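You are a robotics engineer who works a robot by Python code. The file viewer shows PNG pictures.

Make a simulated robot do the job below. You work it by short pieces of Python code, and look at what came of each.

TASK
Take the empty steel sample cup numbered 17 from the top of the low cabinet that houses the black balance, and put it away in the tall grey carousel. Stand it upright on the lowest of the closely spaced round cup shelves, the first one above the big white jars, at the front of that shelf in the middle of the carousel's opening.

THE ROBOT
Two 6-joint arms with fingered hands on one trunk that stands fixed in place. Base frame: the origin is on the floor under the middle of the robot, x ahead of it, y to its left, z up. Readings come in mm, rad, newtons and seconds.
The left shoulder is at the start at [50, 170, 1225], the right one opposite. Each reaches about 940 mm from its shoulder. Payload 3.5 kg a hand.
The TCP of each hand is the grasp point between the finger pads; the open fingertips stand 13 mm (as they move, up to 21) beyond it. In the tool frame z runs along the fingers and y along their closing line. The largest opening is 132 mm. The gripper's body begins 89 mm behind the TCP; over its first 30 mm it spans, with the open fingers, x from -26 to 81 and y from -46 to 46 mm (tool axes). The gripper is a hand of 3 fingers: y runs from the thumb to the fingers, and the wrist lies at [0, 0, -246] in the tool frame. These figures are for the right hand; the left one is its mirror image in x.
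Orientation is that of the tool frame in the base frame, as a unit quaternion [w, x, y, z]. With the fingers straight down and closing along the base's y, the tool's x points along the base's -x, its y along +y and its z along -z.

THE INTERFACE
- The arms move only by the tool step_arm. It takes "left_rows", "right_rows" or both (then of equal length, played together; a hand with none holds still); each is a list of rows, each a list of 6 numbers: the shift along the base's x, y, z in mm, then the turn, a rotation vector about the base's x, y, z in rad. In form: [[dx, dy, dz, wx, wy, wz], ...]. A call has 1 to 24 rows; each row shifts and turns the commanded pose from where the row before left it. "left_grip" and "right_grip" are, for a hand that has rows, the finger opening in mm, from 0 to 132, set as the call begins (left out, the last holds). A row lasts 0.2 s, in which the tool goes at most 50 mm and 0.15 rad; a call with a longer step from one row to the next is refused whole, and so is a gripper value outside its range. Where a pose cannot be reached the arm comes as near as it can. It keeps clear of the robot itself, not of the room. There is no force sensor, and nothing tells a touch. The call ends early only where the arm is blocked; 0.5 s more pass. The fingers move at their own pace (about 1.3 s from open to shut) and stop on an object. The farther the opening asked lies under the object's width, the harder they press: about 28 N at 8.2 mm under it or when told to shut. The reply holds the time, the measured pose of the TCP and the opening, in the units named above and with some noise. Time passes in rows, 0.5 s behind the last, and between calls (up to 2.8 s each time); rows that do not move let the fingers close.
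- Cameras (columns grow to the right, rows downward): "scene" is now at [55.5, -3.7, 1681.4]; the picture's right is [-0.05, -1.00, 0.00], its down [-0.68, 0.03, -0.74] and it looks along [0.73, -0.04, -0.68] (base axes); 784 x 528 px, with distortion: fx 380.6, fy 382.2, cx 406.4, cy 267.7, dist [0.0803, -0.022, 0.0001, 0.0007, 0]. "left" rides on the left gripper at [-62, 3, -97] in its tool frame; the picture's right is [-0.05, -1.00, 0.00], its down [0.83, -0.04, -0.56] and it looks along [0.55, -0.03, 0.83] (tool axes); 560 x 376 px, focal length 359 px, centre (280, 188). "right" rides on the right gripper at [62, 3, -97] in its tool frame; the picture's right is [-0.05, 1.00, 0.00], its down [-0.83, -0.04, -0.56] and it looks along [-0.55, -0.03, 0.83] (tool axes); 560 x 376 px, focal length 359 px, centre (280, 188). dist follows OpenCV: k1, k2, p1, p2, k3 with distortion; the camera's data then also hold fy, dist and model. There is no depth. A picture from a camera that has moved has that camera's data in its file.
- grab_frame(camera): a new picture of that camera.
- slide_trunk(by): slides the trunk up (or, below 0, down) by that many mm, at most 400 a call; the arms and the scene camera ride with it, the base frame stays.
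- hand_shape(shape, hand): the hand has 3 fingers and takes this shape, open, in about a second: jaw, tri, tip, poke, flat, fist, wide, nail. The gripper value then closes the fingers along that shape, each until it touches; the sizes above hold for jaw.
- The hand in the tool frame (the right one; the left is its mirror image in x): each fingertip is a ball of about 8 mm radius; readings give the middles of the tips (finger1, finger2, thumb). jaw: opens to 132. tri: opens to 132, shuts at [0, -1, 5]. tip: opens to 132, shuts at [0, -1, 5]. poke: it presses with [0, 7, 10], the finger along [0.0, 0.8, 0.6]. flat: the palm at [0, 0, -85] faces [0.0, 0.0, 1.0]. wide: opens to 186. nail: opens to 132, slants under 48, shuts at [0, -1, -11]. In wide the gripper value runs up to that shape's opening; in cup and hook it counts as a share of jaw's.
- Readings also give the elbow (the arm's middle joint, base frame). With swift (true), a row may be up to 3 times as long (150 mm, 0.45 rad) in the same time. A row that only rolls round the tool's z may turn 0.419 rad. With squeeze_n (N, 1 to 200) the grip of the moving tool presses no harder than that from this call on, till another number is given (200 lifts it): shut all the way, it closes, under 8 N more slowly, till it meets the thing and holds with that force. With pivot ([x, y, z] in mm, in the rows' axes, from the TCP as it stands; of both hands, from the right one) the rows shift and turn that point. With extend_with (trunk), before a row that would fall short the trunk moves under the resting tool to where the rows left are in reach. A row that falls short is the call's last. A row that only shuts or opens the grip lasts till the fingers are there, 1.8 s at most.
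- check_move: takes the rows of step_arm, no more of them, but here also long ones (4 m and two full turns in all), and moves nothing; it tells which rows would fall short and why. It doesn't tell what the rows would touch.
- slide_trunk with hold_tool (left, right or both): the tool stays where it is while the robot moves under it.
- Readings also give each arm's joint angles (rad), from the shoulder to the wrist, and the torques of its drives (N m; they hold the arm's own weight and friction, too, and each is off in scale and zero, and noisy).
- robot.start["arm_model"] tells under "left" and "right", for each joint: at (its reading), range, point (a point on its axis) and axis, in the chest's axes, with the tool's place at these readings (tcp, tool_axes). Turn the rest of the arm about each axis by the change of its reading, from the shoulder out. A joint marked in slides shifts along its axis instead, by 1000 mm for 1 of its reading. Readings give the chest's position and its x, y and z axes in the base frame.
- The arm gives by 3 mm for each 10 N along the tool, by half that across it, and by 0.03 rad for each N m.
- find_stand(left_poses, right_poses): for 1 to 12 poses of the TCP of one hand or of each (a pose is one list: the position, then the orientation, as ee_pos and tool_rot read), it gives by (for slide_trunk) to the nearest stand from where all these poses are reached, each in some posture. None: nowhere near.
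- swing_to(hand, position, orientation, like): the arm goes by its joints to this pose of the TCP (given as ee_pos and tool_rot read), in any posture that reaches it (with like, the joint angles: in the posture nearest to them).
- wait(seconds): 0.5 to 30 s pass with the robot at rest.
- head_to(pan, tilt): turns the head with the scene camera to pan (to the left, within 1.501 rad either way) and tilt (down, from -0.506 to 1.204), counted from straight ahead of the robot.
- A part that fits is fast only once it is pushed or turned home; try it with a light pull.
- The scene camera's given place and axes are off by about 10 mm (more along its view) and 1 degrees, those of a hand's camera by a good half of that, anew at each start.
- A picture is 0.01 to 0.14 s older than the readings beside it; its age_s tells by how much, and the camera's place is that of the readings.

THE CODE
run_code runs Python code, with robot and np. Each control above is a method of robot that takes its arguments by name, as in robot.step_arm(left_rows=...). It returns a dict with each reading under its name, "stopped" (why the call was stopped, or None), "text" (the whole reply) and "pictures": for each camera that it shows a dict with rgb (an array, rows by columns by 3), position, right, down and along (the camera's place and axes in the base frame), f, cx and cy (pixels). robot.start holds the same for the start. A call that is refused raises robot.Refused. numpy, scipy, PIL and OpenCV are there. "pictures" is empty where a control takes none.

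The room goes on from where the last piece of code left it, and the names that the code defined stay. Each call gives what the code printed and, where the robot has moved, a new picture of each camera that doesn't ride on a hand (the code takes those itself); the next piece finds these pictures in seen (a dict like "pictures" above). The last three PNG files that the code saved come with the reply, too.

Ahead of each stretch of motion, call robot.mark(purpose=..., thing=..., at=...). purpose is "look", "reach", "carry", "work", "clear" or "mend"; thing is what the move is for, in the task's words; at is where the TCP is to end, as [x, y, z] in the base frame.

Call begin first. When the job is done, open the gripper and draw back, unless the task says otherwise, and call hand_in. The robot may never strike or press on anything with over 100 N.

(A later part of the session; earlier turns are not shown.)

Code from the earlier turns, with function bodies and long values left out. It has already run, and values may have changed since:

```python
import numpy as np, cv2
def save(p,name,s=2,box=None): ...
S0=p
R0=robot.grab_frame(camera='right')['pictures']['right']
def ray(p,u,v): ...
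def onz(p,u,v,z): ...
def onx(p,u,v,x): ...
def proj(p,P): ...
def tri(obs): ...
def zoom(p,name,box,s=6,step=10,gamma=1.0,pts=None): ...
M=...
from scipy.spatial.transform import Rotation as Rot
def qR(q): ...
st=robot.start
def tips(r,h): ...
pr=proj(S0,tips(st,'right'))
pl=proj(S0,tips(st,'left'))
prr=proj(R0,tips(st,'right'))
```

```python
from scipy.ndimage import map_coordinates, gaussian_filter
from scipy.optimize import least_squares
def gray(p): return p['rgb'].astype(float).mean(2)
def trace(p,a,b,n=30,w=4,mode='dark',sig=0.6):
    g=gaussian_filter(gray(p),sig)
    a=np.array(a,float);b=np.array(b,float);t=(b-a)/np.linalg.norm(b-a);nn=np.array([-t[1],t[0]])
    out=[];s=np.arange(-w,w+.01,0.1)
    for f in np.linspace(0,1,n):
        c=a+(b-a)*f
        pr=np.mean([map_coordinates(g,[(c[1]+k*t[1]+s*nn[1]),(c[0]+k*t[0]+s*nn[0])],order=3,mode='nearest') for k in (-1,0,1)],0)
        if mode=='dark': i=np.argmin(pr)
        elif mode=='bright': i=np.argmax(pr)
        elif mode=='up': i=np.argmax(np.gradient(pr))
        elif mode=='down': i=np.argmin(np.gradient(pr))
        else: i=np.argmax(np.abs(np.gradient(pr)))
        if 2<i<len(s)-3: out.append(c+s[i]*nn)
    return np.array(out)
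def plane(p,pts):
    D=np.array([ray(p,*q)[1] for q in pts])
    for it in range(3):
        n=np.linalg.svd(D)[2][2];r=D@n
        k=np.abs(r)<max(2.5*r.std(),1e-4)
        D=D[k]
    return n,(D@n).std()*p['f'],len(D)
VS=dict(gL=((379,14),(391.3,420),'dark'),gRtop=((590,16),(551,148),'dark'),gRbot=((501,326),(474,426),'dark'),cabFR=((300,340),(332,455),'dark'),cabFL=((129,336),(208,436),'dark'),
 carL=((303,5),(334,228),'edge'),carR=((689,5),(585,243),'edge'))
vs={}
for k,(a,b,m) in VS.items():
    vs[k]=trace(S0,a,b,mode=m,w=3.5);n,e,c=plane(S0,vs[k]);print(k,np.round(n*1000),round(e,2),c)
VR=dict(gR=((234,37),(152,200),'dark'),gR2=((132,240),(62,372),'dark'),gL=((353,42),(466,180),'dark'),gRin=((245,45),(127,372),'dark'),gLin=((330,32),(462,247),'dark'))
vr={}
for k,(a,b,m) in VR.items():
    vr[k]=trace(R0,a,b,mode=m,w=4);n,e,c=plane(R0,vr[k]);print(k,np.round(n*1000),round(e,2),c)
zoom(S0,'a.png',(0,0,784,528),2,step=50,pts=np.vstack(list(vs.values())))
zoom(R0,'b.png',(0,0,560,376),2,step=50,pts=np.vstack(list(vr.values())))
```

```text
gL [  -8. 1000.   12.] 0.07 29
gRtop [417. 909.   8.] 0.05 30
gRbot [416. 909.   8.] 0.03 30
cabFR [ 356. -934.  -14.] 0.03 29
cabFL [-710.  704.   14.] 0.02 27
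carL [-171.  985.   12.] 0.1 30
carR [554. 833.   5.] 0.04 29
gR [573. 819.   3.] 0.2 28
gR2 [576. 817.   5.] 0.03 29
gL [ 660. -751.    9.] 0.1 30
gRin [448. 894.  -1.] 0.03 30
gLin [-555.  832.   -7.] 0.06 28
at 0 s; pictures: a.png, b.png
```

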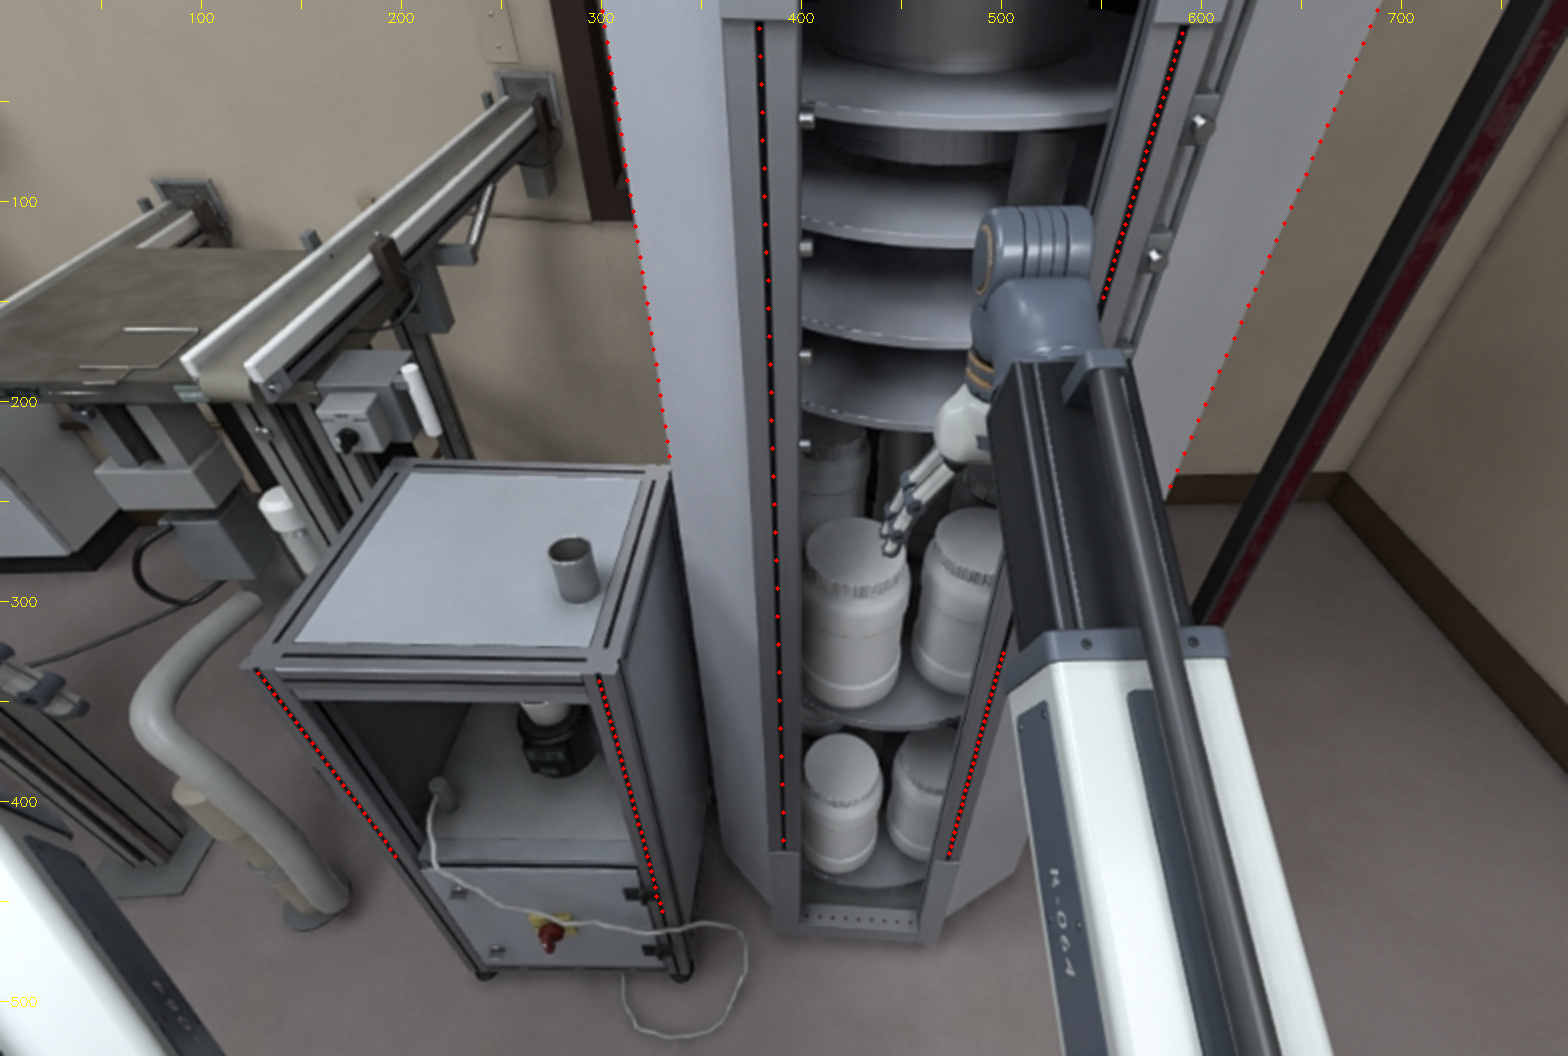

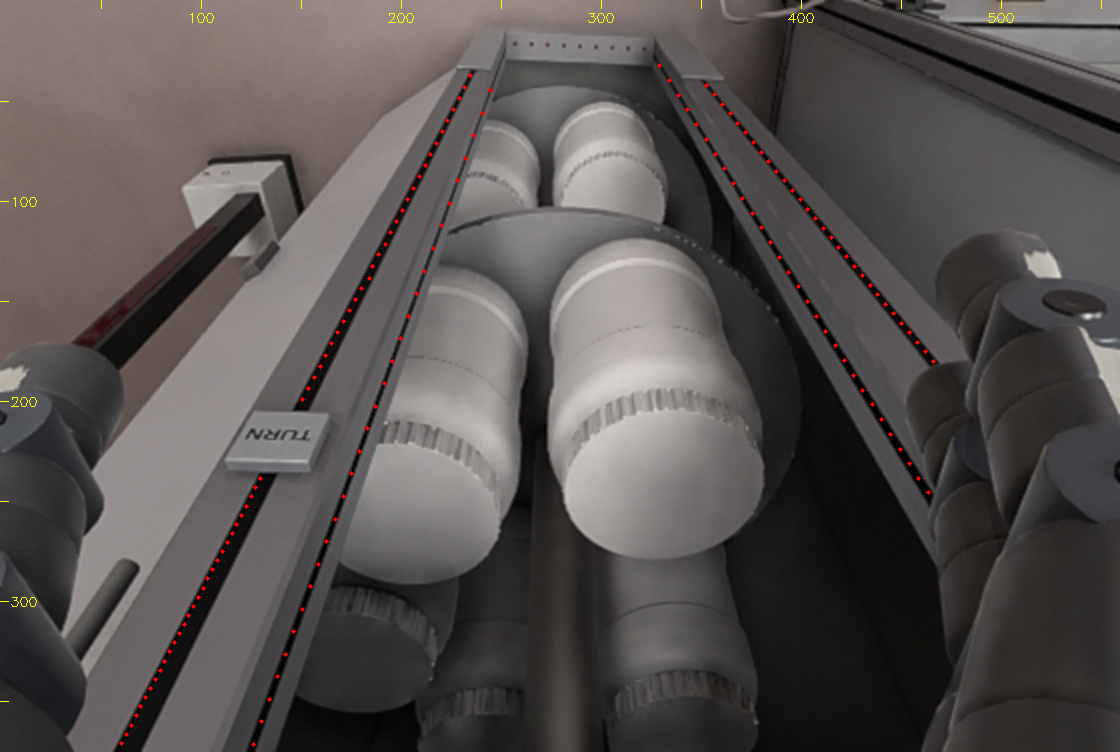

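```python
def corr(p,c):
    # c: rotvec (camera axes, rad), shift (camera axes, mm)
    A=np.array([p['right'],p['down'],p['along']],float).T
    U,_,Vt=np.linalg.svd(A);A=U@Vt
    B=A@Rot.from_rotvec(c[:3]).as_matrix()
    q=dict(p);q['right'],q['down'],q['along']=B.T;q['position']=np.array(p['position'])+A@c[3:6]
    return q
def camdirs(p,pts):
    A=np.array([p['right'],p['down'],p['along']],float)
    return np.array([np.linalg.solve(A.T,ray(p,*q)[1]) for q in pts])
def camplane(p,pts):
    n,_,_=plane(p,pts);A=np.array([p['right'],p['down'],p['along']],float);return A@n
def axes(p): return np.array([p['right'],p['down'],p['along']],float).T
nS=[camplane(S0,v) for v in vs.values()];nR=[camplane(R0,vr[k]) for k in ('gR2','gL','gRin','gLin')]
keys=list(M)
tr=tips(st,'right');tl=tips(st,'left')
def res(x):
    s=corr(S0,x[:6]);r=corr(R0,x[6:12]);o=[]
    o+=list(x[:3]/0.012)+list(x[3:6]/np.array([7,7,10]))+list(x[6:9]/0.007)+list(x[9:12]/4)
    o+=[(axes(s)@n)[2]/0.001 for n in nS]+[(axes(r)@n)[2]/0.0015 for n in nR]
    o+=list((proj(s,tr[:2])-[[444.5,274],[442,265]]).ravel()/1.0)+list((proj(s,tl[2])-[38,353]).ravel()/2)
    o+=list((proj(r,tr)-[[499,143],[478,203],[33,200]]).ravel()/6)
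    for i,k in enumerate(keys):
        X=x[12+3*i:15+3*i];w=1.5 if k=='lid' else 0.5
        o+=list((proj(s,X)[0]-M[k][0])/w)+list((proj(r,X)[0]-M[k][1])/w)
    o+=[(x[14]-25)/20,(x[14]-x[17])/1,(x[20]-x[29])/1,(x[23]-x[26])/1]
    return np.array(o)
x0=np.concatenate([np.zeros(12)]+[tri([(S0,*M[k][0]),(R0,*M[k][1])])[0] for k in keys])
sol=least_squares(res,x0,x_scale='jac');x=sol.x
print(np.degrees(x[:3]),x[3:6],np.degrees(x[6:9]),x[9:12],sol.cost)
for i,k in enumerate(keys): print(k,x[12+3*i:15+3*i])
print(res(x))
cS=x[:6].copy();cR=x[6:12].copy();s0=corr(S0,cS);r0=corr(R0,cR)
for n,(u,v) in dict(carL=(389,467),carR=(468,471),cabFL=(242,488),cabFR=(340,489)).items():
    print(n,onz(s0,u,v,0))
for xx in (590,600,610,620,630):
    print(xx,onx(s0,308,336,xx),onx(s0,343,484,xx))
for xx in (680,700,720,740):
    print(xx,[onx(s0,u,v,xx) for u,v in ((482,57),(474,117),(470,168),(465,211),(446,361),(436,442))])
```

```text
[ 0.5  0.5 -0.4] [-5.3  0.4 -1.4] [0.5 0.  0.2] [ 6.4 -2.9  0.4] 12.326881707551088
dotL [698.7 -35.6  67.7]
dotR [ 678.4 -241.9   67.8]
plLo [691.6  32.3 360.2]
plLi [685.8 -19.1 364.3]
plRi [ 663.  -254.8  364.2]
plRo [ 658.7 -297.1  360.1]
lid [ 840.9 -108.   934.2]
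[ 0.7  0.8 -0.6 -0.8  0.1 -0.1  1.2  0.1  0.6  1.6 -0.7  0.1  0.2 -0.1
 -0.  -0.5  0.4 -0.6 -0.4  1.9  0.5 -1.1 -0.1 -0.5  0.1 -0.  -0.1  0.4
 -0.6  0.2 -0.7  0.5  0.4  0.  -0.4  0.5  0.6  0.4  0.5 -0.2  0.4 -0.2
  0.3 -0.5  0.1 -0.3  0.  -0.   0.3 -0.   0.2  1.1 -0.1  0.7 -0.  -0.6
 -0.4 -0.4 -0.3 -0.3 -0.7 -0.2 -0.4  2.1 -0.1  0.1  0. ]
carL [692.3  21.2   0. ]
carR [ 663.6 -301.9    0. ]
cabFL [650.9 597.7   0. ]
cabFR [622.9 215.4   0. ]
590 [ 590.   183.5 1000.6] [590.  187.7 143.3]
600 [600.  186.9 987.9] [600.  191.2 114.5]
610 [610.  190.3 975.2] [610.  194.7  85.8]
620 [620.  193.7 962.5] [620.  198.2  57.1]
630 [630.  197.1 949.7] [630.  201.6  28.3]
680 [array([ 680. , -143.3, 1527. ]), array([ 680. , -143.7, 1441.4]), array([ 680. , -149. , 1351.7]), array([ 680. , -150.9, 1260.3]), array([ 680. , -154.8,  751.1]), array([ 680. , -157.7,  237. ])]
700 [array([ 700., -148., 1522.]), array([ 700. , -148.3, 1433.7]), array([ 700. , -153.8, 1341.2]), array([ 700. , -155.8, 1246.8]), array([ 700. , -159.8,  721.4]), array([ 700. , -162.8,  190.8])]
720 [array([ 720. , -152.6, 1517.1]), array([ 720., -153., 1426.]), array([ 720. , -158.6, 1330.6]), array([ 720. , -160.7, 1233.3]), array([ 720. , -164.8,  691.6]), array([ 720. , -167.9,  144.6])]
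740 [array([ 740. , -157.3, 1512.1]), array([ 740. , -157.6, 1418.4]), array([ 740. , -163.4, 1320. ]), array([ 740. , -165.5, 1219.8]), array([ 740. , -169.8,  661.9]), array([ 740. , -173. ,   98.4])]
at 0 s; pictures: none, as the robot has not moved
```

```python
zoom(S0,'a.png',(390,140,500,235),11)
zoom(S0,'b.png',(265,260,310,310),20,step=5)
zoom(R0,'c.png',(210,30,420,280),5,gamma=0.7)
```

```text
at 0 s; pictures: a.png, b.png, c.png
```

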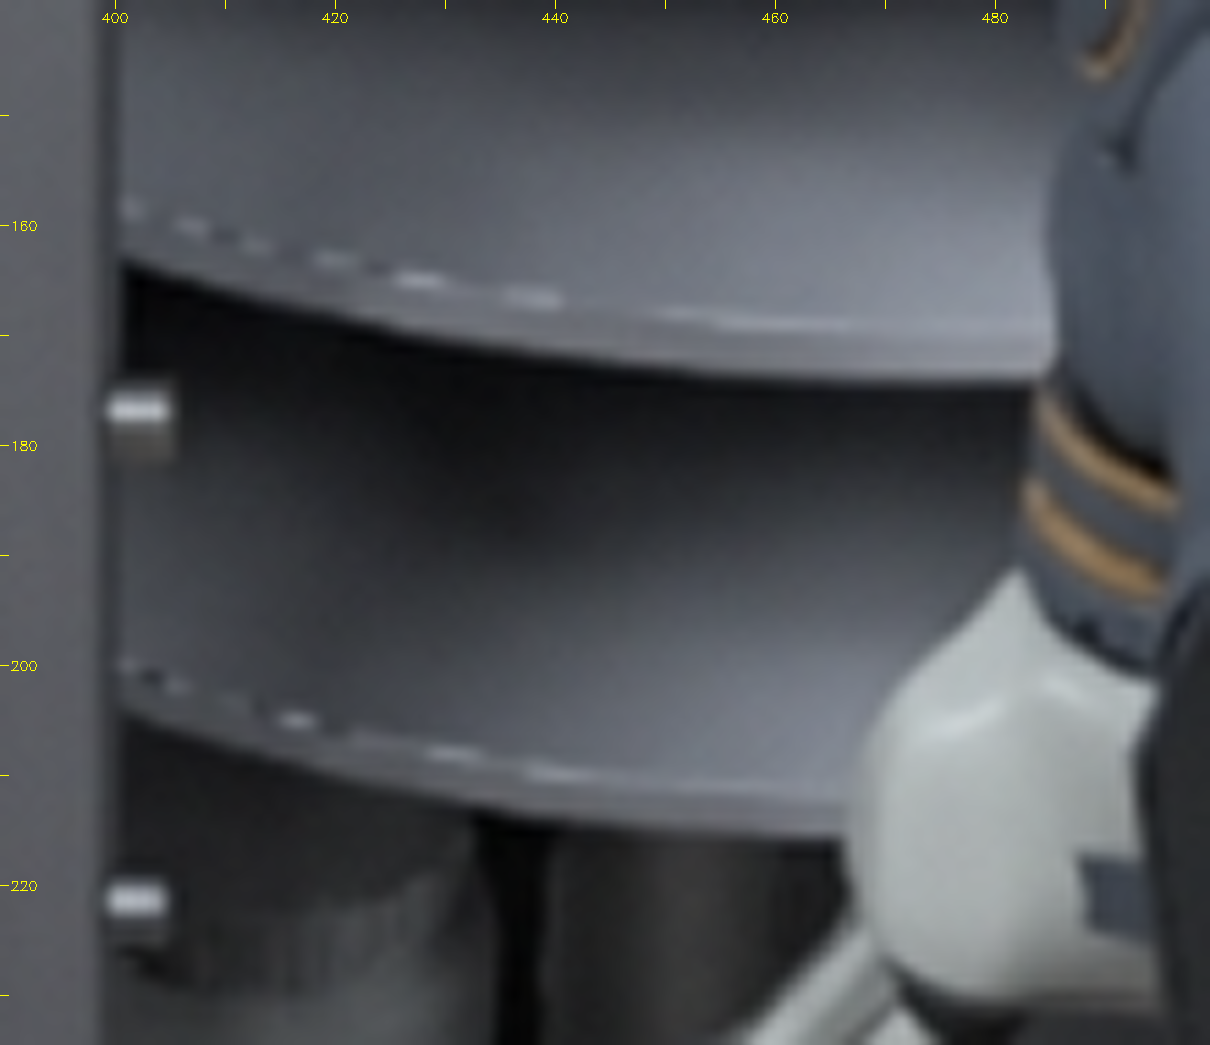

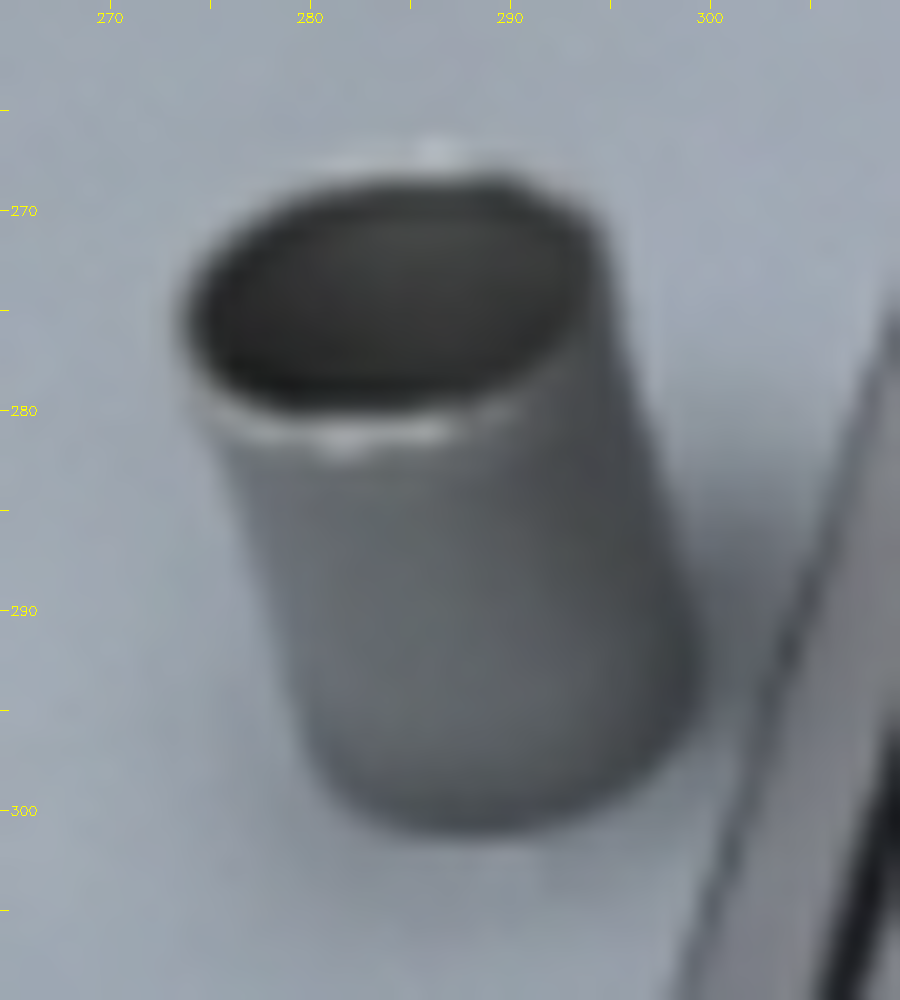

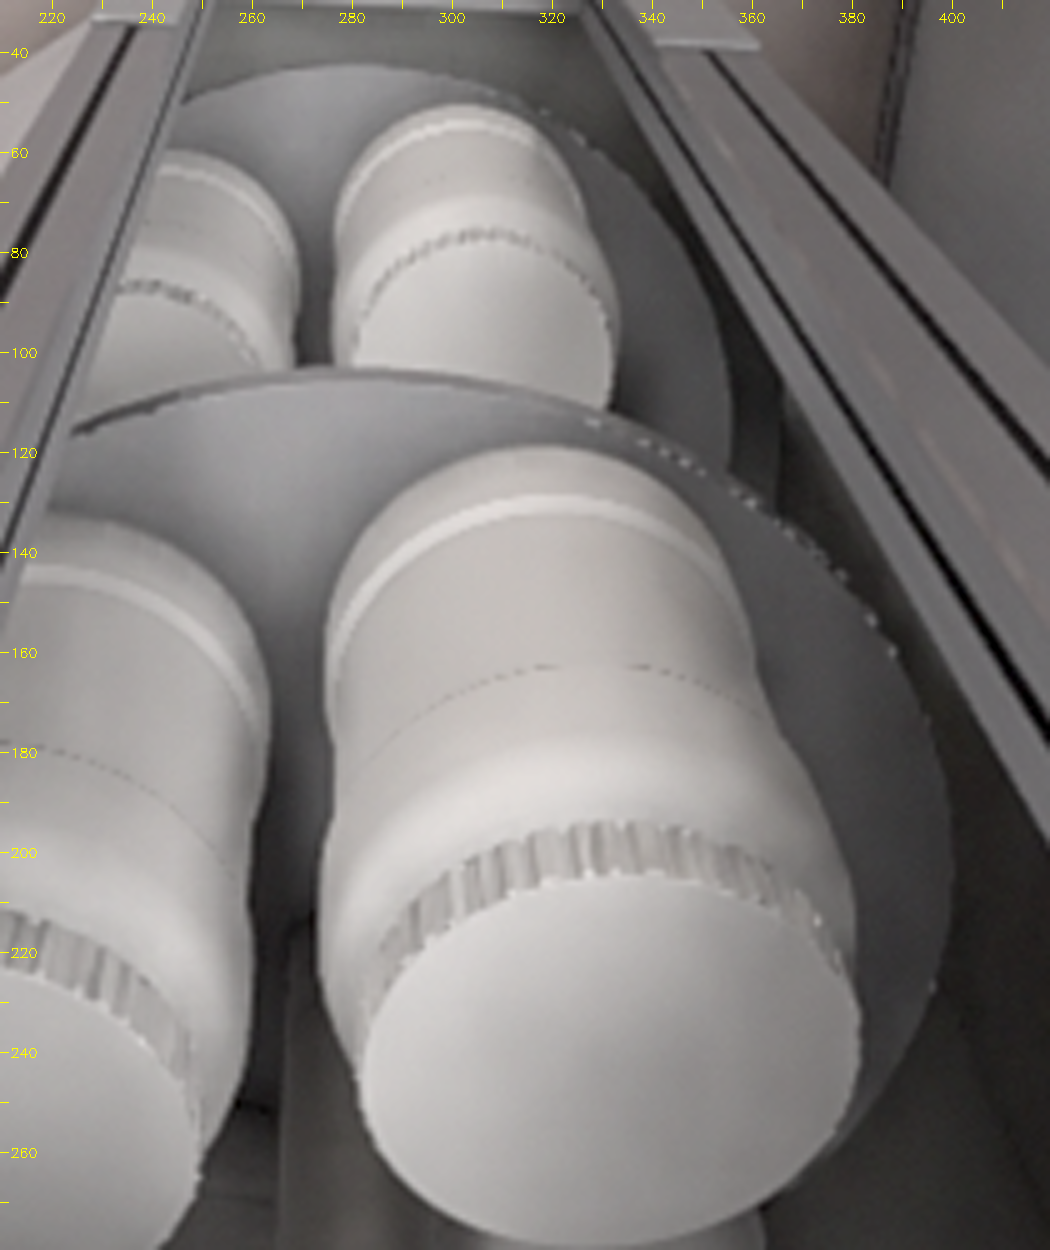

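```python
jar2R=[(224,117),(240,112),(260,106.5),(280,105),(300,107),(328,114),(348,122.5),(361,131),(378,145),(388,160),(395,174),(400,200),(396,227),(385,249)]
jar2S=[(402,350),(410,354),(430,359.5),(450,362),(470,359.5)]
jar1R=[(246,50),(262,44.5),(280,42.5),(300,45.5),(318,52),(326,57),(340,71),(351,89),(356,110)]
jar1S=[(404,434),(412,438),(425,441.5),(440,442.5),(460,439.5)]
sh1=[(401,200),(416.5,205),(430.5,208),(440,210),(455,211.3),(465,212)]
sh2=[(401,158.5),(407,160),(419.5,163),(428,165),(438,166.7),(451,168),(462,169),(480,169.3)]
sh2b=[(401,163),(420,168.3),(440,172),(460,173.7),(480,174)]
sh3=[(401,108),(412,110.5),(430,114),(445,116),(460,117.5),(480,118)]
sh4=[(406,50.5),(422,52.5),(440,55),(460,56.7),(480,57.7),(520,56.5),(550,53.5)]
def res2(y):
    cx,cy,R=y[:3];o=[]
    for z,obs in zip(y[3:],[[(r0,jar1R),(s0,jar1S)],[(r0,jar2R),(s0,jar2S)],[(s0,sh1)],[(s0,sh2b)],[(s0,sh2)],[(s0,sh3)],[(s0,sh4)]]):
        for p,pts in obs:
            o+=[np.hypot(*(onz(p,*q,z)[:2]-[cx,cy]))-R for q in pts]
    return np.array(o)
so=least_squares(res2,[980,-170,260,150,700,1235,1320,1330,1420,1510]);print(so.x,so.fun)
for zt in (930,950,970):
    def res3(y):
        cx,cy,r,h=y;o=[]
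        for q in [(273.3,275.3),(278,269.6),(286,267.5),(292,269),(294.7,272),(290,280),(282,281.7),(276,280)]:
            o.append(np.hypot(*(onz(s0,*q,zt+h)[:2]-[cx,cy]))-r)
        for q in [(280.3,298),(284,300.7),(289,301.4),(295,299.8),(299,295.7)]:
            o.append(np.hypot(*(onz(s0,*q,zt)[:2]-[cx,cy]))-r)
        return o
    s3=least_squares(res3,[760,265,27,70]);print(zt,s3.x,s3.fun)
```

```text
[1019.6 -189.8  276.8   83.5  654.1 1215.4 1304.9 1315.5 1415.2 1510.6] [-0.8 -0.5 -0.1 -1.1  1.   1.2 -0.5  0.9  2.  -0.2  0.3 -0.8 -1.   3.5
 -1.3 -2.3  0.5  1.  -0.2 -0.7  0.1 -0.3  1.6 -0.3 -0.  -0.5 -0.4 -0.3
 -1.  -0.1 -1.2  1.8  1.  -1.3 -0.4 -0.8  1.1  0.2  1.  -0.9  0.   1.
  0.2 -0.4  0.2 -0.8 -1.1  0.1  0.6 -0.2  0.7  0.4 -1.1 -1.4 -0.1  0.4
  1.5  0.5  0.3 -2.2  0.3  1.4  2.8 -0.5 -2.6]
930 [788.5 270.7  26.5  72.8] [ 0.6  0.9  0.1 -0.8 -0.5  1.1 -0.  -0.6 -0.6 -0.8 -0.   0.9 -0.3]
950 [769.  263.6  25.8  70.8] [ 0.6  0.9  0.1 -0.8 -0.4  1.1 -0.  -0.6 -0.6 -0.8 -0.   0.9 -0.3]
970 [749.5 256.4  25.1  68.9] [ 0.6  0.8  0.1 -0.8 -0.4  1.1 -0.  -0.6 -0.6 -0.8 -0.   0.8 -0.3]
at 0 s; pictures: none, as the robot has not moved
```

```python
AM=st['arm_model']['right']
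CH=np.array(st['chest position']);CA=np.array(st['chest axes']).T
def fk(q,wrist=False):
    R=np.eye(3);t=np.zeros(3)
    for i in range(7):
        a=np.array(AM['axis'][i]);d=q[i]-AM['at'][i]
        if np.linalg.norm(a)<.5: continue
        a=a/np.linalg.norm(a);pt=np.array(AM['point'][i])
        if AM['slides'][i]: Ri=np.eye(3);ti=a*1000*d
        else: Ri=Rot.from_rotvec(a*d).as_matrix();ti=pt-Ri@pt
        t=t+R@ti;R=R@Ri
    P=R@np.array(AM['tcp'])+t;Q=R@np.array(AM['tool_axes']).T
    U,_,Vt=np.linalg.svd(CA@Q)
    return CH+CA@P,U@Vt
q0=np.array(st['right_joint angles']);print(fk(q0))
lo,hi=np.array(AM['range']).T
idx=[0,1,3,4,5,6]
def ik(P,R,qi):
    def f(y):
        q=np.zeros(7);q[idx]=y;p,r=fk(q)
        return np.r_[(p-P),300*Rot.from_matrix(r@R.T).as_rotvec()]
    s=least_squares(f,np.array(qi)[idx]);q=np.zeros(7);q[idx]=s.x;return q,s.cost
def Rside(yaw,pitch=0):
    y=np.radians(yaw);p=np.radians(pitch)
    z=np.array([np.cos(y)*np.cos(p),np.sin(y)*np.cos(p),-np.sin(p)]);yy=np.array([np.sin(y),-np.cos(y),0]);return np.array([np.cross(yy,z),yy,z]).T
np.set_printoptions(precision=2,suppress=True)
cup=np.array([769,264,950.])
for yaw in (20,25,30,35):
    R=Rside(yaw);G=cup+[0,0,42];pre=G-R[:,2]*110+[0,0,40]
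    for nm,P in (('pre',pre),('grasp',G)):
        print(yaw,nm,P,ik(P,R,[-.5,1.2,0,.1,0,.4,1.57])[0],ik(P,R,[-.5,1.2,0,.1,2.6,-.4,-1.57])[0])
for yaw in (-7,-12):
  for P in ([640,-133,1266],[700,-142,1266],[790,-155,1266],[790,-155,1257]):
    print(yaw,P,ik(np.array(P),Rside(yaw),[0,1.6,0,.05,1.5,.2,0])[0],ik(np.array(P),Rside(yaw),[0,1.6,0,.05,-1.5,.2,3])[0])
```

```text
(array([ 561.2, -170.7, 1220.2]), array([[-1., -0., -0.],
       [-0.,  1., -0.],
       [ 0., -0., -1.]]))
20 pre [ 665.63  226.38 1032.  ] [-0.68  1.2   0.    0.11  0.76  0.5   0.87] [-0.68  1.2   0.    0.11  3.9  -0.5  -2.27]
20 grasp [769. 264. 992.] [-0.62  1.2   0.    0.22  0.66  0.46  0.96] [-0.62  1.2   0.    0.22  3.8  -0.46 -2.18]
25 pre [ 669.31  217.51 1032.  ] [-0.62  1.19  0.    0.1   0.47  0.42  1.14] [-0.62  1.19  0.    0.1   3.61 -0.42 -2.01]
25 grasp [769. 264. 992.] [-0.59  1.2   0.    0.22  0.4   0.4   1.2 ] [-0.59  1.2   0.    0.22  3.54 -0.4  -1.94]
30 pre [ 673.74  209.   1032.  ] [-0.56  1.19  0.    0.1   0.09  0.38  1.48] [-0.56  1.19  0.    0.1   3.24 -0.38 -1.66]
30 grasp [769. 264. 992.] [-0.55  1.2   0.    0.22  0.08  0.38  1.5 ] [-0.55  1.2   0.    0.22  3.22 -0.38 -1.64]
35 pre [ 678.89  200.91 1032.  ] [-0.49  1.19  0.    0.1  -0.3   0.4   1.85] [-0.49  1.19  0.    0.1   2.84 -0.4  -1.29]
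35 grasp [769. 264. 992.] [-0.52  1.2   0.    0.22 -0.25  0.39  1.81] [-0.52  1.2   0.    0.22  2.89 -0.39 -1.33]
-7 [640, -133, 1266] [-0.19  1.68  0.   -0.07  1.91  0.33 -0.35] [-0.19  1.68  0.   -0.07 -1.24 -0.34  2.79]
-7 [700, -142, 1266] [-0.14  1.67  0.   -0.01  1.92  0.28 -0.36] [-0.14  1.67  0.   -0.01 -1.23 -0.28  2.78]
-7 [790, -155, 1266] [-0.09  1.65  0.    0.08  1.93  0.23 -0.36] [-0.09  1.65  0.    0.08 -1.22 -0.23  2.78]
-7 [790, -155, 1257] [-0.09  1.63  0.    0.08  1.85  0.22 -0.29] [-0.09  1.63  0.    0.08 -1.29 -0.22  2.85]
-12 [640, -133, 1266] [-0.25  1.68  0.   -0.06  1.79  0.47 -0.25] [-0.25  1.68  0.   -0.06 -1.35 -0.47  2.89]
-12 [700, -142, 1266] [-0.19  1.67  0.   -0.    1.79  0.41 -0.24] [-0.19  1.67  0.   -0.   -1.35 -0.41  2.9 ]
-12 [790, -155, 1266] [-0.13  1.65  0.    0.09  1.79  0.35 -0.23] [-0.13  1.65  0.    0.09 -1.35 -0.35  2.91]
-12 [790, -155, 1257] [-0.13  1.63  0.    0.08  1.74  0.35 -0.18] [-0.13  1.63  0.    0.08 -1.4  -0.35  2.96]
at 0 s; pictures: none, as the robot has not moved
```

```python
print('car left corner',onz(s0,362,426,0),'right',onz(s0,506,436,0),'pipe',onz(s0,155,457,0))
from matplotlib.path import Path as _P
```

```text
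car left corner [866.66 139.03   0.  ] right [ 797.1  -493.46    0.  ] pipe [792.34 980.63   0.  ]
Traceback (most recent call last):
  File "code11", line 3, in <module>
    from matplotlib.path import Path as _P
ModuleNotFoundError: No module named 'matplotlib'
at 0 s; pictures: none, as the robot has not moved
```

```python
cl=onz(s0,362,426,0)[:2];cr=onz(s0,506,436,0)[:2]
CAR=np.array([[692,32],cl,cl+[300,-30],cr+[300,-30],cr,[659,-297]],np.float32)
def handpts(w=132):
    h=w/2+18
    P=[[x,y,z] for x in (-28,28) for (y,z) in ((h,13),(-h,13),(h,-30),(-h,-30),(46,-90),(-46,-90),(46,-138),(-46,-138),(0,13))]
    P+=[[81,y,z] for y in (-25,25) for z in (-85,-120)]
    P+=[[x,y,z] for x in (-45,45) for y in (-45,45) for z in (-200,-290)]
    return np.array(P,float)
def clear(P,R,w=132):
    X=P+handpts(w)@R.T
    return min(-cv2.pointPolygonTest(CAR,(float(a),float(b)),True) for a,b,_ in X),X[:,2].min()
def rows_from(poses):
    return [list(map(float,np.r_[b[0]-a[0],Rot.from_matrix(b[1]@a[1].T).as_rotvec()])) for a,b in zip(poses[:-1],poses[1:])]
D=320;YG=36
Rg=Rside(YG);G=cup+[0,0,42];pre=G-Rg[:,2]*120+[0,0,55]
qp,c=ik(pre+[0,0,D],Rg,[-.5,1.7,0,.1,.6,-.3,1.]);print(pre,qp,c)
print(ik(G+[0,0,D],Rg,qp))
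for P in ([620,0,1200],[640,-133,1266],[790,-155,1257]): print(P,ik(np.array(P)+[0,0,D],Rside(-7),qp)[0])
Ps=np.array(st['right_ee_pos']);Rs=qR(st['right_tool_rot'])
rv=Rot.from_matrix(Rg@Rs.T).as_rotvec();print(rv,np.linalg.norm(rv))
N=22
def ease(n,a=0.15):
    t=(np.arange(n)+.5)/n;v=np.minimum(1,np.minimum(t,1-t)/a*0.7+0.3);return np.r_[0,np.cumsum(v)/v.sum()]
s=ease(N)
end=pre+[0,0,D];c1=Ps+[-20,130,0];c2=end+[-90,-50,-20]
poses=[];q=q0.copy()
for t in s:
    P=(1-t)**3*Ps+3*(1-t)**2*t*c1+3*(1-t)*t*t*c2+t**3*end
    R=Rot.from_rotvec(rv*t).as_matrix()@Rs
    q,c=ik(P,R,q);poses.append((P,R));print(round(t,2),P,q,np.round(clear(P,R)))
rows=rows_from(poses);print(np.abs([np.linalg.norm(r[3:]) for r in rows]).max())
print(robot.check_move(right_rows=rows)['text'])
```

```text
[ 671.92  193.47 1047.  ] [-0.48  1.86  0.    0.08  0.49 -0.32  1.11] 3.750657391906071e-27
(array([-0.51,  1.71,  0.  ,  0.18,  0.7 , -0.19,  0.88]), np.float64(2.4628719372644076e-25))
[620, 0, 1200] [-0.55  2.23  0.    0.06 -0.92 -0.9   2.25]
[640, -133, 1266] [-0.19  2.37  0.    0.08 -0.43 -0.84  1.87]
[790, -155, 1257] [-0.09  2.19  0.    0.19 -0.36 -0.65  1.86]
[ 1.86  0.6  -1.86] 2.7005744808431444
0.0 [ 562.4 -170.7 1219.2] [-0.    2.01  0.    0.15  0.   -2.01 -1.57] [  59. 1206.]
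0.02 [ 561.24 -162.6  1219.36] [ 0.    2.01  0.    0.15  0.04 -2.02 -1.52] [  58. 1203.]
0.05 [ 559.76 -150.02 1220.2 ] [ 0.01  2.    0.    0.15  0.11 -2.03 -1.43] [  57. 1198.]
0.09 [ 558.33 -132.72 1222.4 ] [ 0.01  2.    0.    0.15  0.2  -2.04 -1.32] [  51. 1193.]
0.14 [ 557.43 -111.38 1226.53] [ 0.02  2.    0.    0.15  0.31 -2.04 -1.18] [  45. 1190.]
0.2 [ 557.43  -89.62 1232.1 ] [ 0.02  2.    0.    0.15  0.42 -2.02 -1.04] [  41. 1188.]
0.25 [ 558.32  -67.59 1238.94] [ 0.02  1.99  0.    0.15  0.52 -1.99 -0.9 ] [  40. 1188.]
0.3 [ 560.1   -45.45 1246.85] [ 0.02  1.99  0.    0.14  0.62 -1.94 -0.77] [  42. 1190.]
0.35 [ 562.75  -23.33 1255.66] [ 0.01  1.98  0.    0.14  0.71 -1.89 -0.65] [  46. 1194.]
0.4 [ 566.27   -1.39 1265.18] [ 0.    1.98  0.    0.13  0.79 -1.81 -0.53] [  46. 1199.]
0.45 [ 570.66   20.23 1275.22] [-0.01  1.97  0.    0.12  0.85 -1.73 -0.41] [  41. 1206.]
0.5 [ 575.91   41.38 1285.6 ] [-0.03  1.97  0.    0.11  0.91 -1.63 -0.3 ] [  36. 1215.]
0.55 [ 582.     61.92 1296.13] [-0.06  1.96  0.    0.1   0.95 -1.53 -0.2 ] [  32. 1225.]
0.6 [ 588.94   81.68 1306.64] [-0.09  1.95  0.    0.09  0.99 -1.41 -0.1 ] [  29. 1236.]
0.65 [ 596.71  100.54 1316.93] [-0.13  1.95  0.    0.08  1.   -1.28  0.  ] [  29. 1249.]
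0.7 [ 605.32  118.33 1326.82] [-0.17  1.94  0.    0.07  1.01 -1.15  0.1 ] [  32. 1262.]
0.75 [ 614.74  134.91 1336.12] [-0.22  1.93  0.    0.07  1.   -1.01  0.2 ] [  38. 1275.]
0.8 [ 624.97  150.14 1344.66] [-0.27  1.91  0.    0.06  0.98 -0.86  0.31] [  43. 1289.]
0.86 [ 636.02  163.87 1352.24] [-0.33  1.9   0.    0.06  0.94 -0.71  0.44] [  48. 1303.]
0.91 [ 647.86  175.94 1358.69] [-0.38  1.89  0.    0.06  0.85 -0.57  0.6 ] [  53. 1316.]
0.95 [ 658.3   184.61 1363.04] [-0.43  1.88  0.    0.07  0.74 -0.45  0.78] [  57. 1321.]
0.98 [ 666.42  190.21 1365.63] [-0.46  1.87  0.    0.07  0.61 -0.37  0.95] [  60. 1322.]
1.0 [ 671.92  193.47 1367.  ] [-0.48  1.86  0.    0.08  0.49 -0.32  1.11] [  62. 1322.]
0.1370217679394587
right hand would fall short: row 2, 4 (row 2: joint 5 at its end (1 is at the shoulder); short by 13.0 mm and 0.087 rad; another posture of the arm reaches the last pose; with extend_with the robot looks for a place from which the rows are in reach)
right fingertips at the last pose, as now bent (base frame): [[719.0, 137.0, 1379.0], [719.0, 137.0, 1355.0], [630.0, 257.0, 1368.0]]
at 0 s; pictures: scene
```

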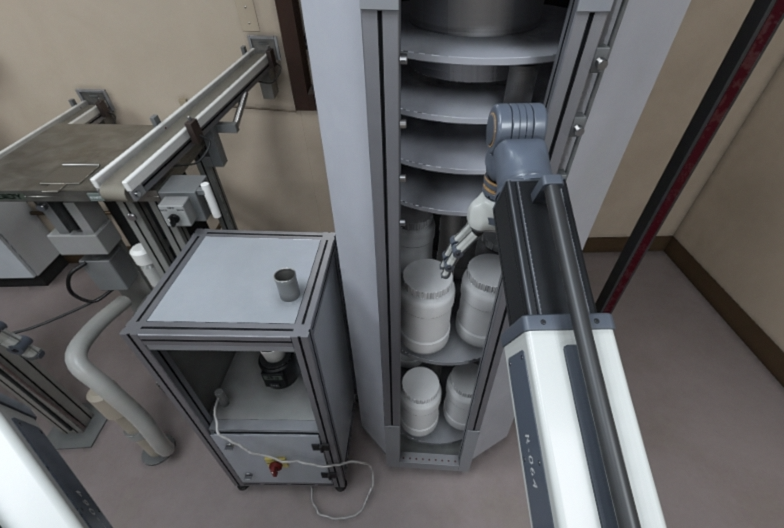

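```python
def jpath(qa,qb,s,pw,bump=None):
    out=[]
    for t in s:
        f=np.array([t**k if k>=1 else 1-(1-t)**(1/k) for k in pw]);q=qa+(qb-qa)*f
        if bump is not None: q=q+np.array(bump)*4*t*(1-t)
        out.append(q)
    return out
s=ease(24)
Q=jpath(q0,qp,s,[0.8,1,1,0.5,1,1.1,1],bump=[0,0,0,-0.035,0.1,0,0])
poses=[fk(q) for q in Q];off=Ps-poses[0][0]
poses=[(P+off*(1-t),R) for (P,R),t in zip(poses,s)];poses[0]=(Ps,Rs)
rows=rows_from(poses)
for (P,R),q,r in zip(poses[1:],Q[1:],rows): print(P,q,np.round(clear(P,R)),round(np.linalg.norm(r[:3])),round(np.linalg.norm(r[3:]),3))
print(robot.check_move(right_rows=rows)['text'])
```

```text
[ 562.86 -161.41 1215.72] [-0.01  2.01  0.    0.14  0.02 -1.99 -1.52] [  64. 1201.] 10 0.04
[ 564.67 -147.53 1210.99] [-0.03  2.    0.    0.13  0.04 -1.95 -1.45] [  72. 1193.] 15 0.062
[ 567.73 -129.03 1205.64] [-0.05  2.    0.    0.12  0.07 -1.9  -1.35] [  75. 1183.] 20 0.085
[ 572.04 -105.88 1200.52] [-0.08  1.99  0.    0.11  0.11 -1.84 -1.23] [  66. 1172.] 24 0.111
[ 576.68  -82.31 1197.11] [-0.1   1.98  0.    0.1   0.14 -1.76 -1.1 ] [  57. 1163.] 24 0.117
[ 581.41  -58.91 1195.55] [-0.13  1.98  0.    0.09  0.18 -1.69 -0.98] [  49. 1155.] 24 0.121
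[ 586.15  -35.84 1195.8 ] [-0.15  1.97  0.    0.09  0.21 -1.62 -0.85] [  41. 1149.] 24 0.124
[ 590.86  -13.25 1197.81] [-0.18  1.96  0.    0.08  0.24 -1.54 -0.73] [  33. 1145.] 23 0.128
[ 595.53    8.71 1201.51] [-0.21  1.96  0.    0.07  0.27 -1.46 -0.61] [  30. 1144.] 23 0.131
[ 600.18   29.91 1206.82] [-0.23  1.95  0.    0.07  0.29 -1.38 -0.48] [  33. 1146.] 22 0.134
[ 604.82   50.23 1213.64] [-0.25  1.94  0.    0.06  0.32 -1.3  -0.36] [  37. 1147.] 22 0.136
[ 609.48   69.56 1221.86] [-0.28  1.94  0.    0.06  0.34 -1.22 -0.23] [  37. 1150.] 22 0.139
[ 614.21   87.81 1231.36] [-0.3   1.93  0.    0.06  0.37 -1.14 -0.11] [  39. 1156.] 21 0.141
[ 619.03  104.89 1242.02] [-0.32  1.92  0.    0.05  0.39 -1.06  0.02] [  41. 1164.] 21 0.143
[ 623.98  120.74 1253.73] [-0.35  1.91  0.    0.05  0.4  -0.98  0.14] [  43. 1175.] 20 0.145
[ 629.09  135.3  1266.36] [-0.37  1.91  0.    0.05  0.42 -0.9   0.26] [  45. 1188.] 20 0.146
[ 634.41  148.52 1279.79] [-0.39  1.9   0.    0.05  0.44 -0.81  0.39] [  47. 1204.] 20 0.147
[ 639.95  160.35 1293.9 ] [-0.41  1.89  0.    0.06  0.45 -0.73  0.51] [  49. 1223.] 19 0.148
[ 645.76  170.73 1308.58] [-0.42  1.89  0.    0.06  0.46 -0.64  0.64] [  52. 1244.] 19 0.149
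[ 651.89  179.59 1323.72] [-0.44  1.88  0.    0.06  0.47 -0.56  0.76] [  55. 1267.] 19 0.149
[ 658.3   186.64 1338.91] [-0.46  1.87  0.    0.07  0.48 -0.48  0.88] [  58. 1291.] 18 0.147
[ 663.83  190.91 1351.28] [-0.47  1.87  0.    0.07  0.48 -0.41  0.98] [  61. 1312.] 14 0.118
[ 668.4   193.03 1360.67] [-0.48  1.86  0.    0.07  0.49 -0.36  1.06] [  62. 1319.] 11 0.089
[ 671.92  193.47 1367.  ] [-0.48  1.86  0.    0.08  0.49 -0.32  1.11] [  62. 1322.] 7 0.06
every row is in reach
right fingertips at the last pose, as now bent (base frame): [[719.0, 137.0, 1379.0], [719.0, 137.0, 1355.0], [630.0, 257.0, 1367.0]]
at 0 s; pictures: scene
```

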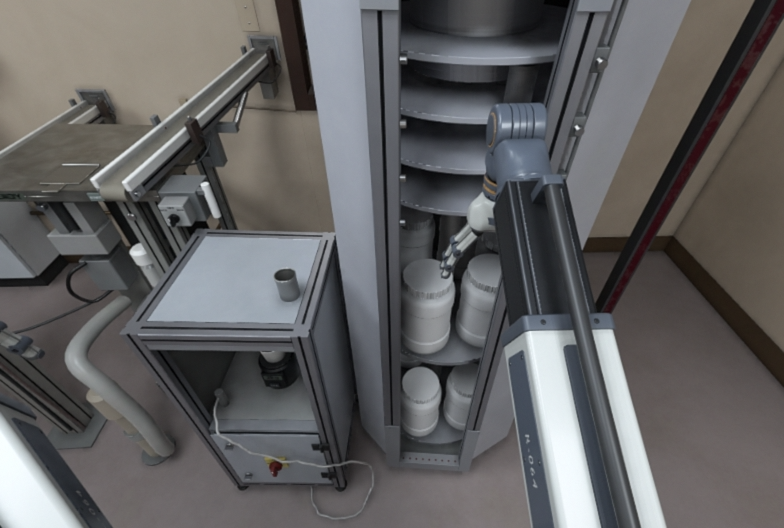

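```python
Q=jpath(q0,qp,s,[0.8,1,1,0.5,1,1.1,1],bump=[0,0,0,-0.05,0.1,0,0])
poses=[fk(q) for q in Q];off=Ps-poses[0][0]
poses=[(P+off*(1-t),R) for (P,R),t in zip(poses,s)];poses[0]=(Ps,Rs)
rows=rows_from(poses)
print(min(clear(P,R,90)[0] for P,R in poses))
ck=robot.check_move(right_rows=rows)['text'];print(ck)
assert 'every row is in reach' in ck
robot.mark(purpose='reach',thing='steel sample cup 17',at=[float(v) for v in poses[-1][0]])
r1=robot.step_arm(right_rows=rows,right_grip=90);print(r1['text'])
g=robot.grab_frame(camera='scene');S1=g['pictures']['scene'];gS1=g
g=robot.grab_frame(camera='right');R1=g['pictures']['right'];gR1=g
print(g.keys())
save(S1,'a.png',2);save(R1,'b.png',2)
```

```text
45.082226333440985
every row is in reach
right fingertips at the last pose, as now bent (base frame): [[719.0, 137.0, 1379.0], [719.0, 137.0, 1355.0], [630.0, 257.0, 1367.0]]
time: 5.4
left_ee_pos: [416.6, 568.2, 1216.2]
left_tool_rot: [0.0, 0.0, 1.0, -0.001]
left_width: 132.1
left_shape: jaw
left_fingertips: [[-12.2, 73.0, 4.9], [12.9, 73.5, 4.6], [0.1, -75.1, 4.1]]
left_joint angles: [0.829, 1.986, 0.0, 0.169, 0.0, -1.986, 0.742]
left_joint torques: [-0.34, 14.7, -0.33, 13.85, 0.05, -0.07, -0.04]
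left_elbow: [351.0, 499.1, 1423.5]
right_ee_pos: [671.9, 196.0, 1366.2]
right_tool_rot: [-0.218, 0.673, 0.22, 0.671]
right_width: 87.9
right_shape: jaw
right_fingertips: [[12.2, 52.7, 6.0], [-11.8, 53.1, 5.2], [-0.5, -54.1, 3.2]]
right_joint angles: [-0.482, 1.864, 0.0, 0.077, 0.473, -0.33, 1.119]
right_joint torques: [1.64, 11.46, 0.43, 7.87, 0.12, 1.06, -0.04]
right_elbow: [384.3, 5.8, 1339.5]
right joints allow a turn about the tool's z of: [1.92, -4.189]
trunk travel left (down, up): [-710.0, 0.0]
chest position: [1.0, 0.3, 1225.0]
chest axes: [[1.0, 0.0, -0.0007], [0.0, 1.0, -0.0008], [0.0007, 0.0008, 1.0]]
head pan, tilt: [-0.049, 0.744]
dict_keys(['stopped', 'text', 'taken', 'pictures'])
at 5 s; pictures: scene, a.png, b.png
```

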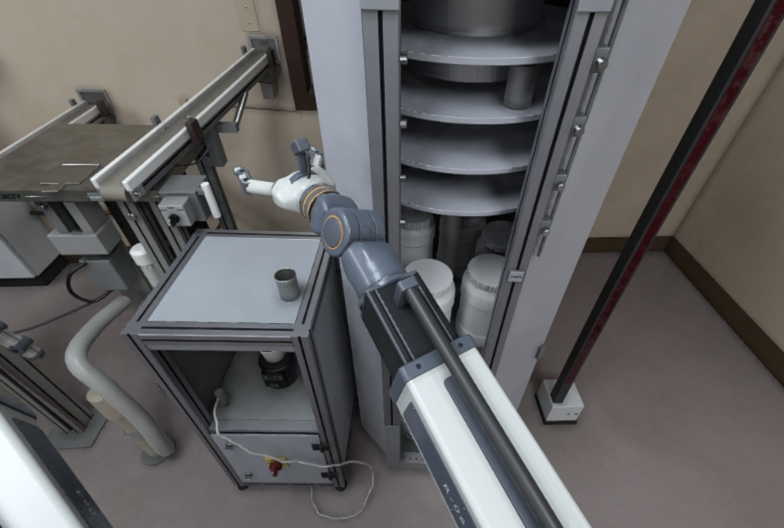

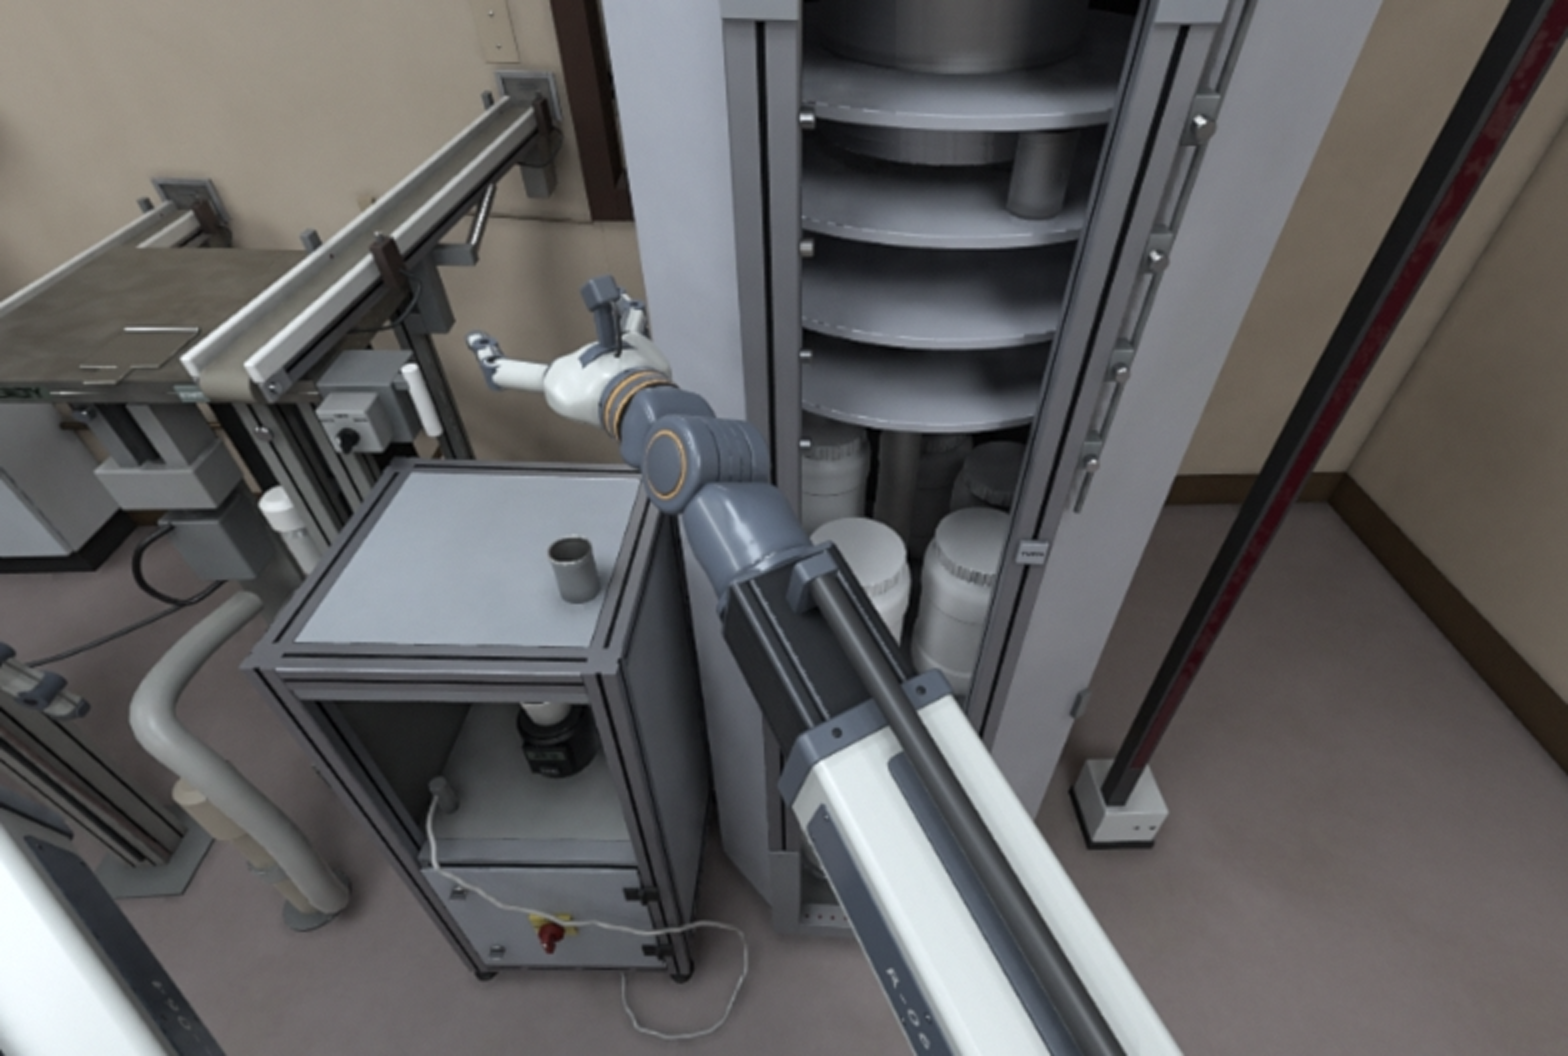

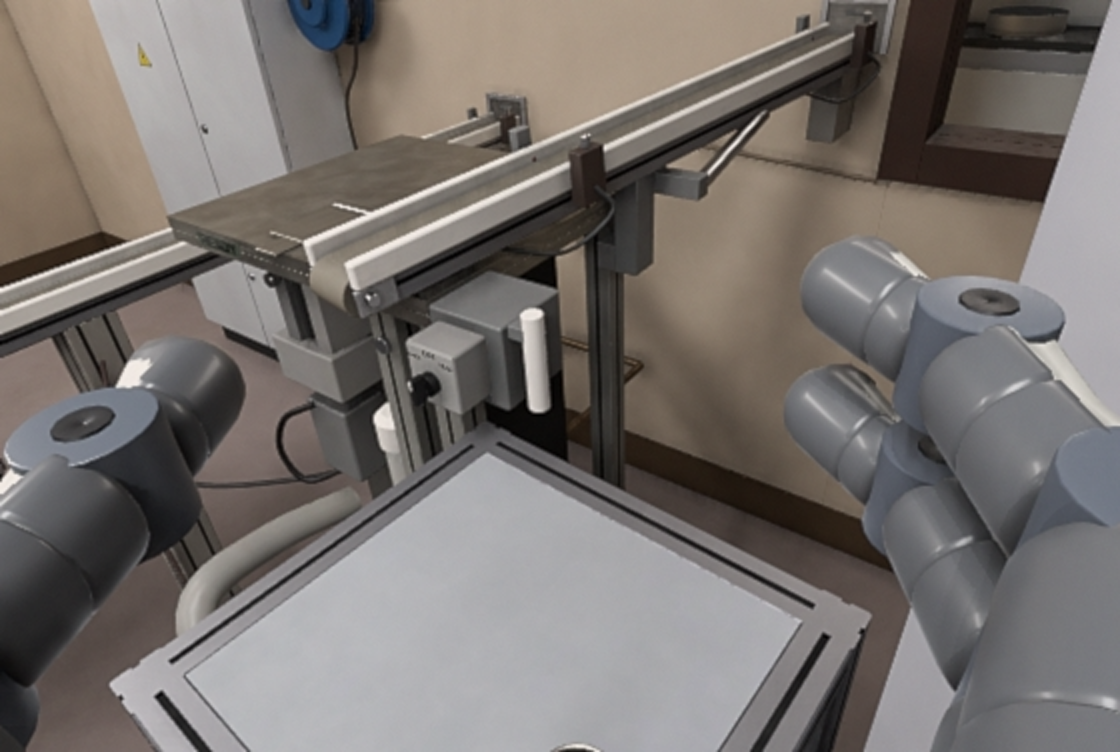

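```python
s1=corr(S1,cS);r1c=corr(R1,cR)
for a,b in (((206,236),(244,227)),((146.5,320.5),(93,338)),((320.5,239.5),(399,311))):
    print(tri([(s1,*a),(r1c,*b)]))
zoom(S1,'a.png',(220,125,400,290),6,pts=proj(s1,tips(r1,'right')))
zoom(S1,'b.png',(390,40,620,290),4)
zoom(R1,'c.png',(40,190,450,376),3,step=20)
```

```text
(array([995.75, 538.23, 972.26]), [1.4, 1.4])
(array([684.19, 571.42, 962.44]), [2.1, 2.1])
(array([971.83, 207.43, 970.97]), [2.6, 2.6])
at 5 s; pictures: a.png, b.png, c.png
```

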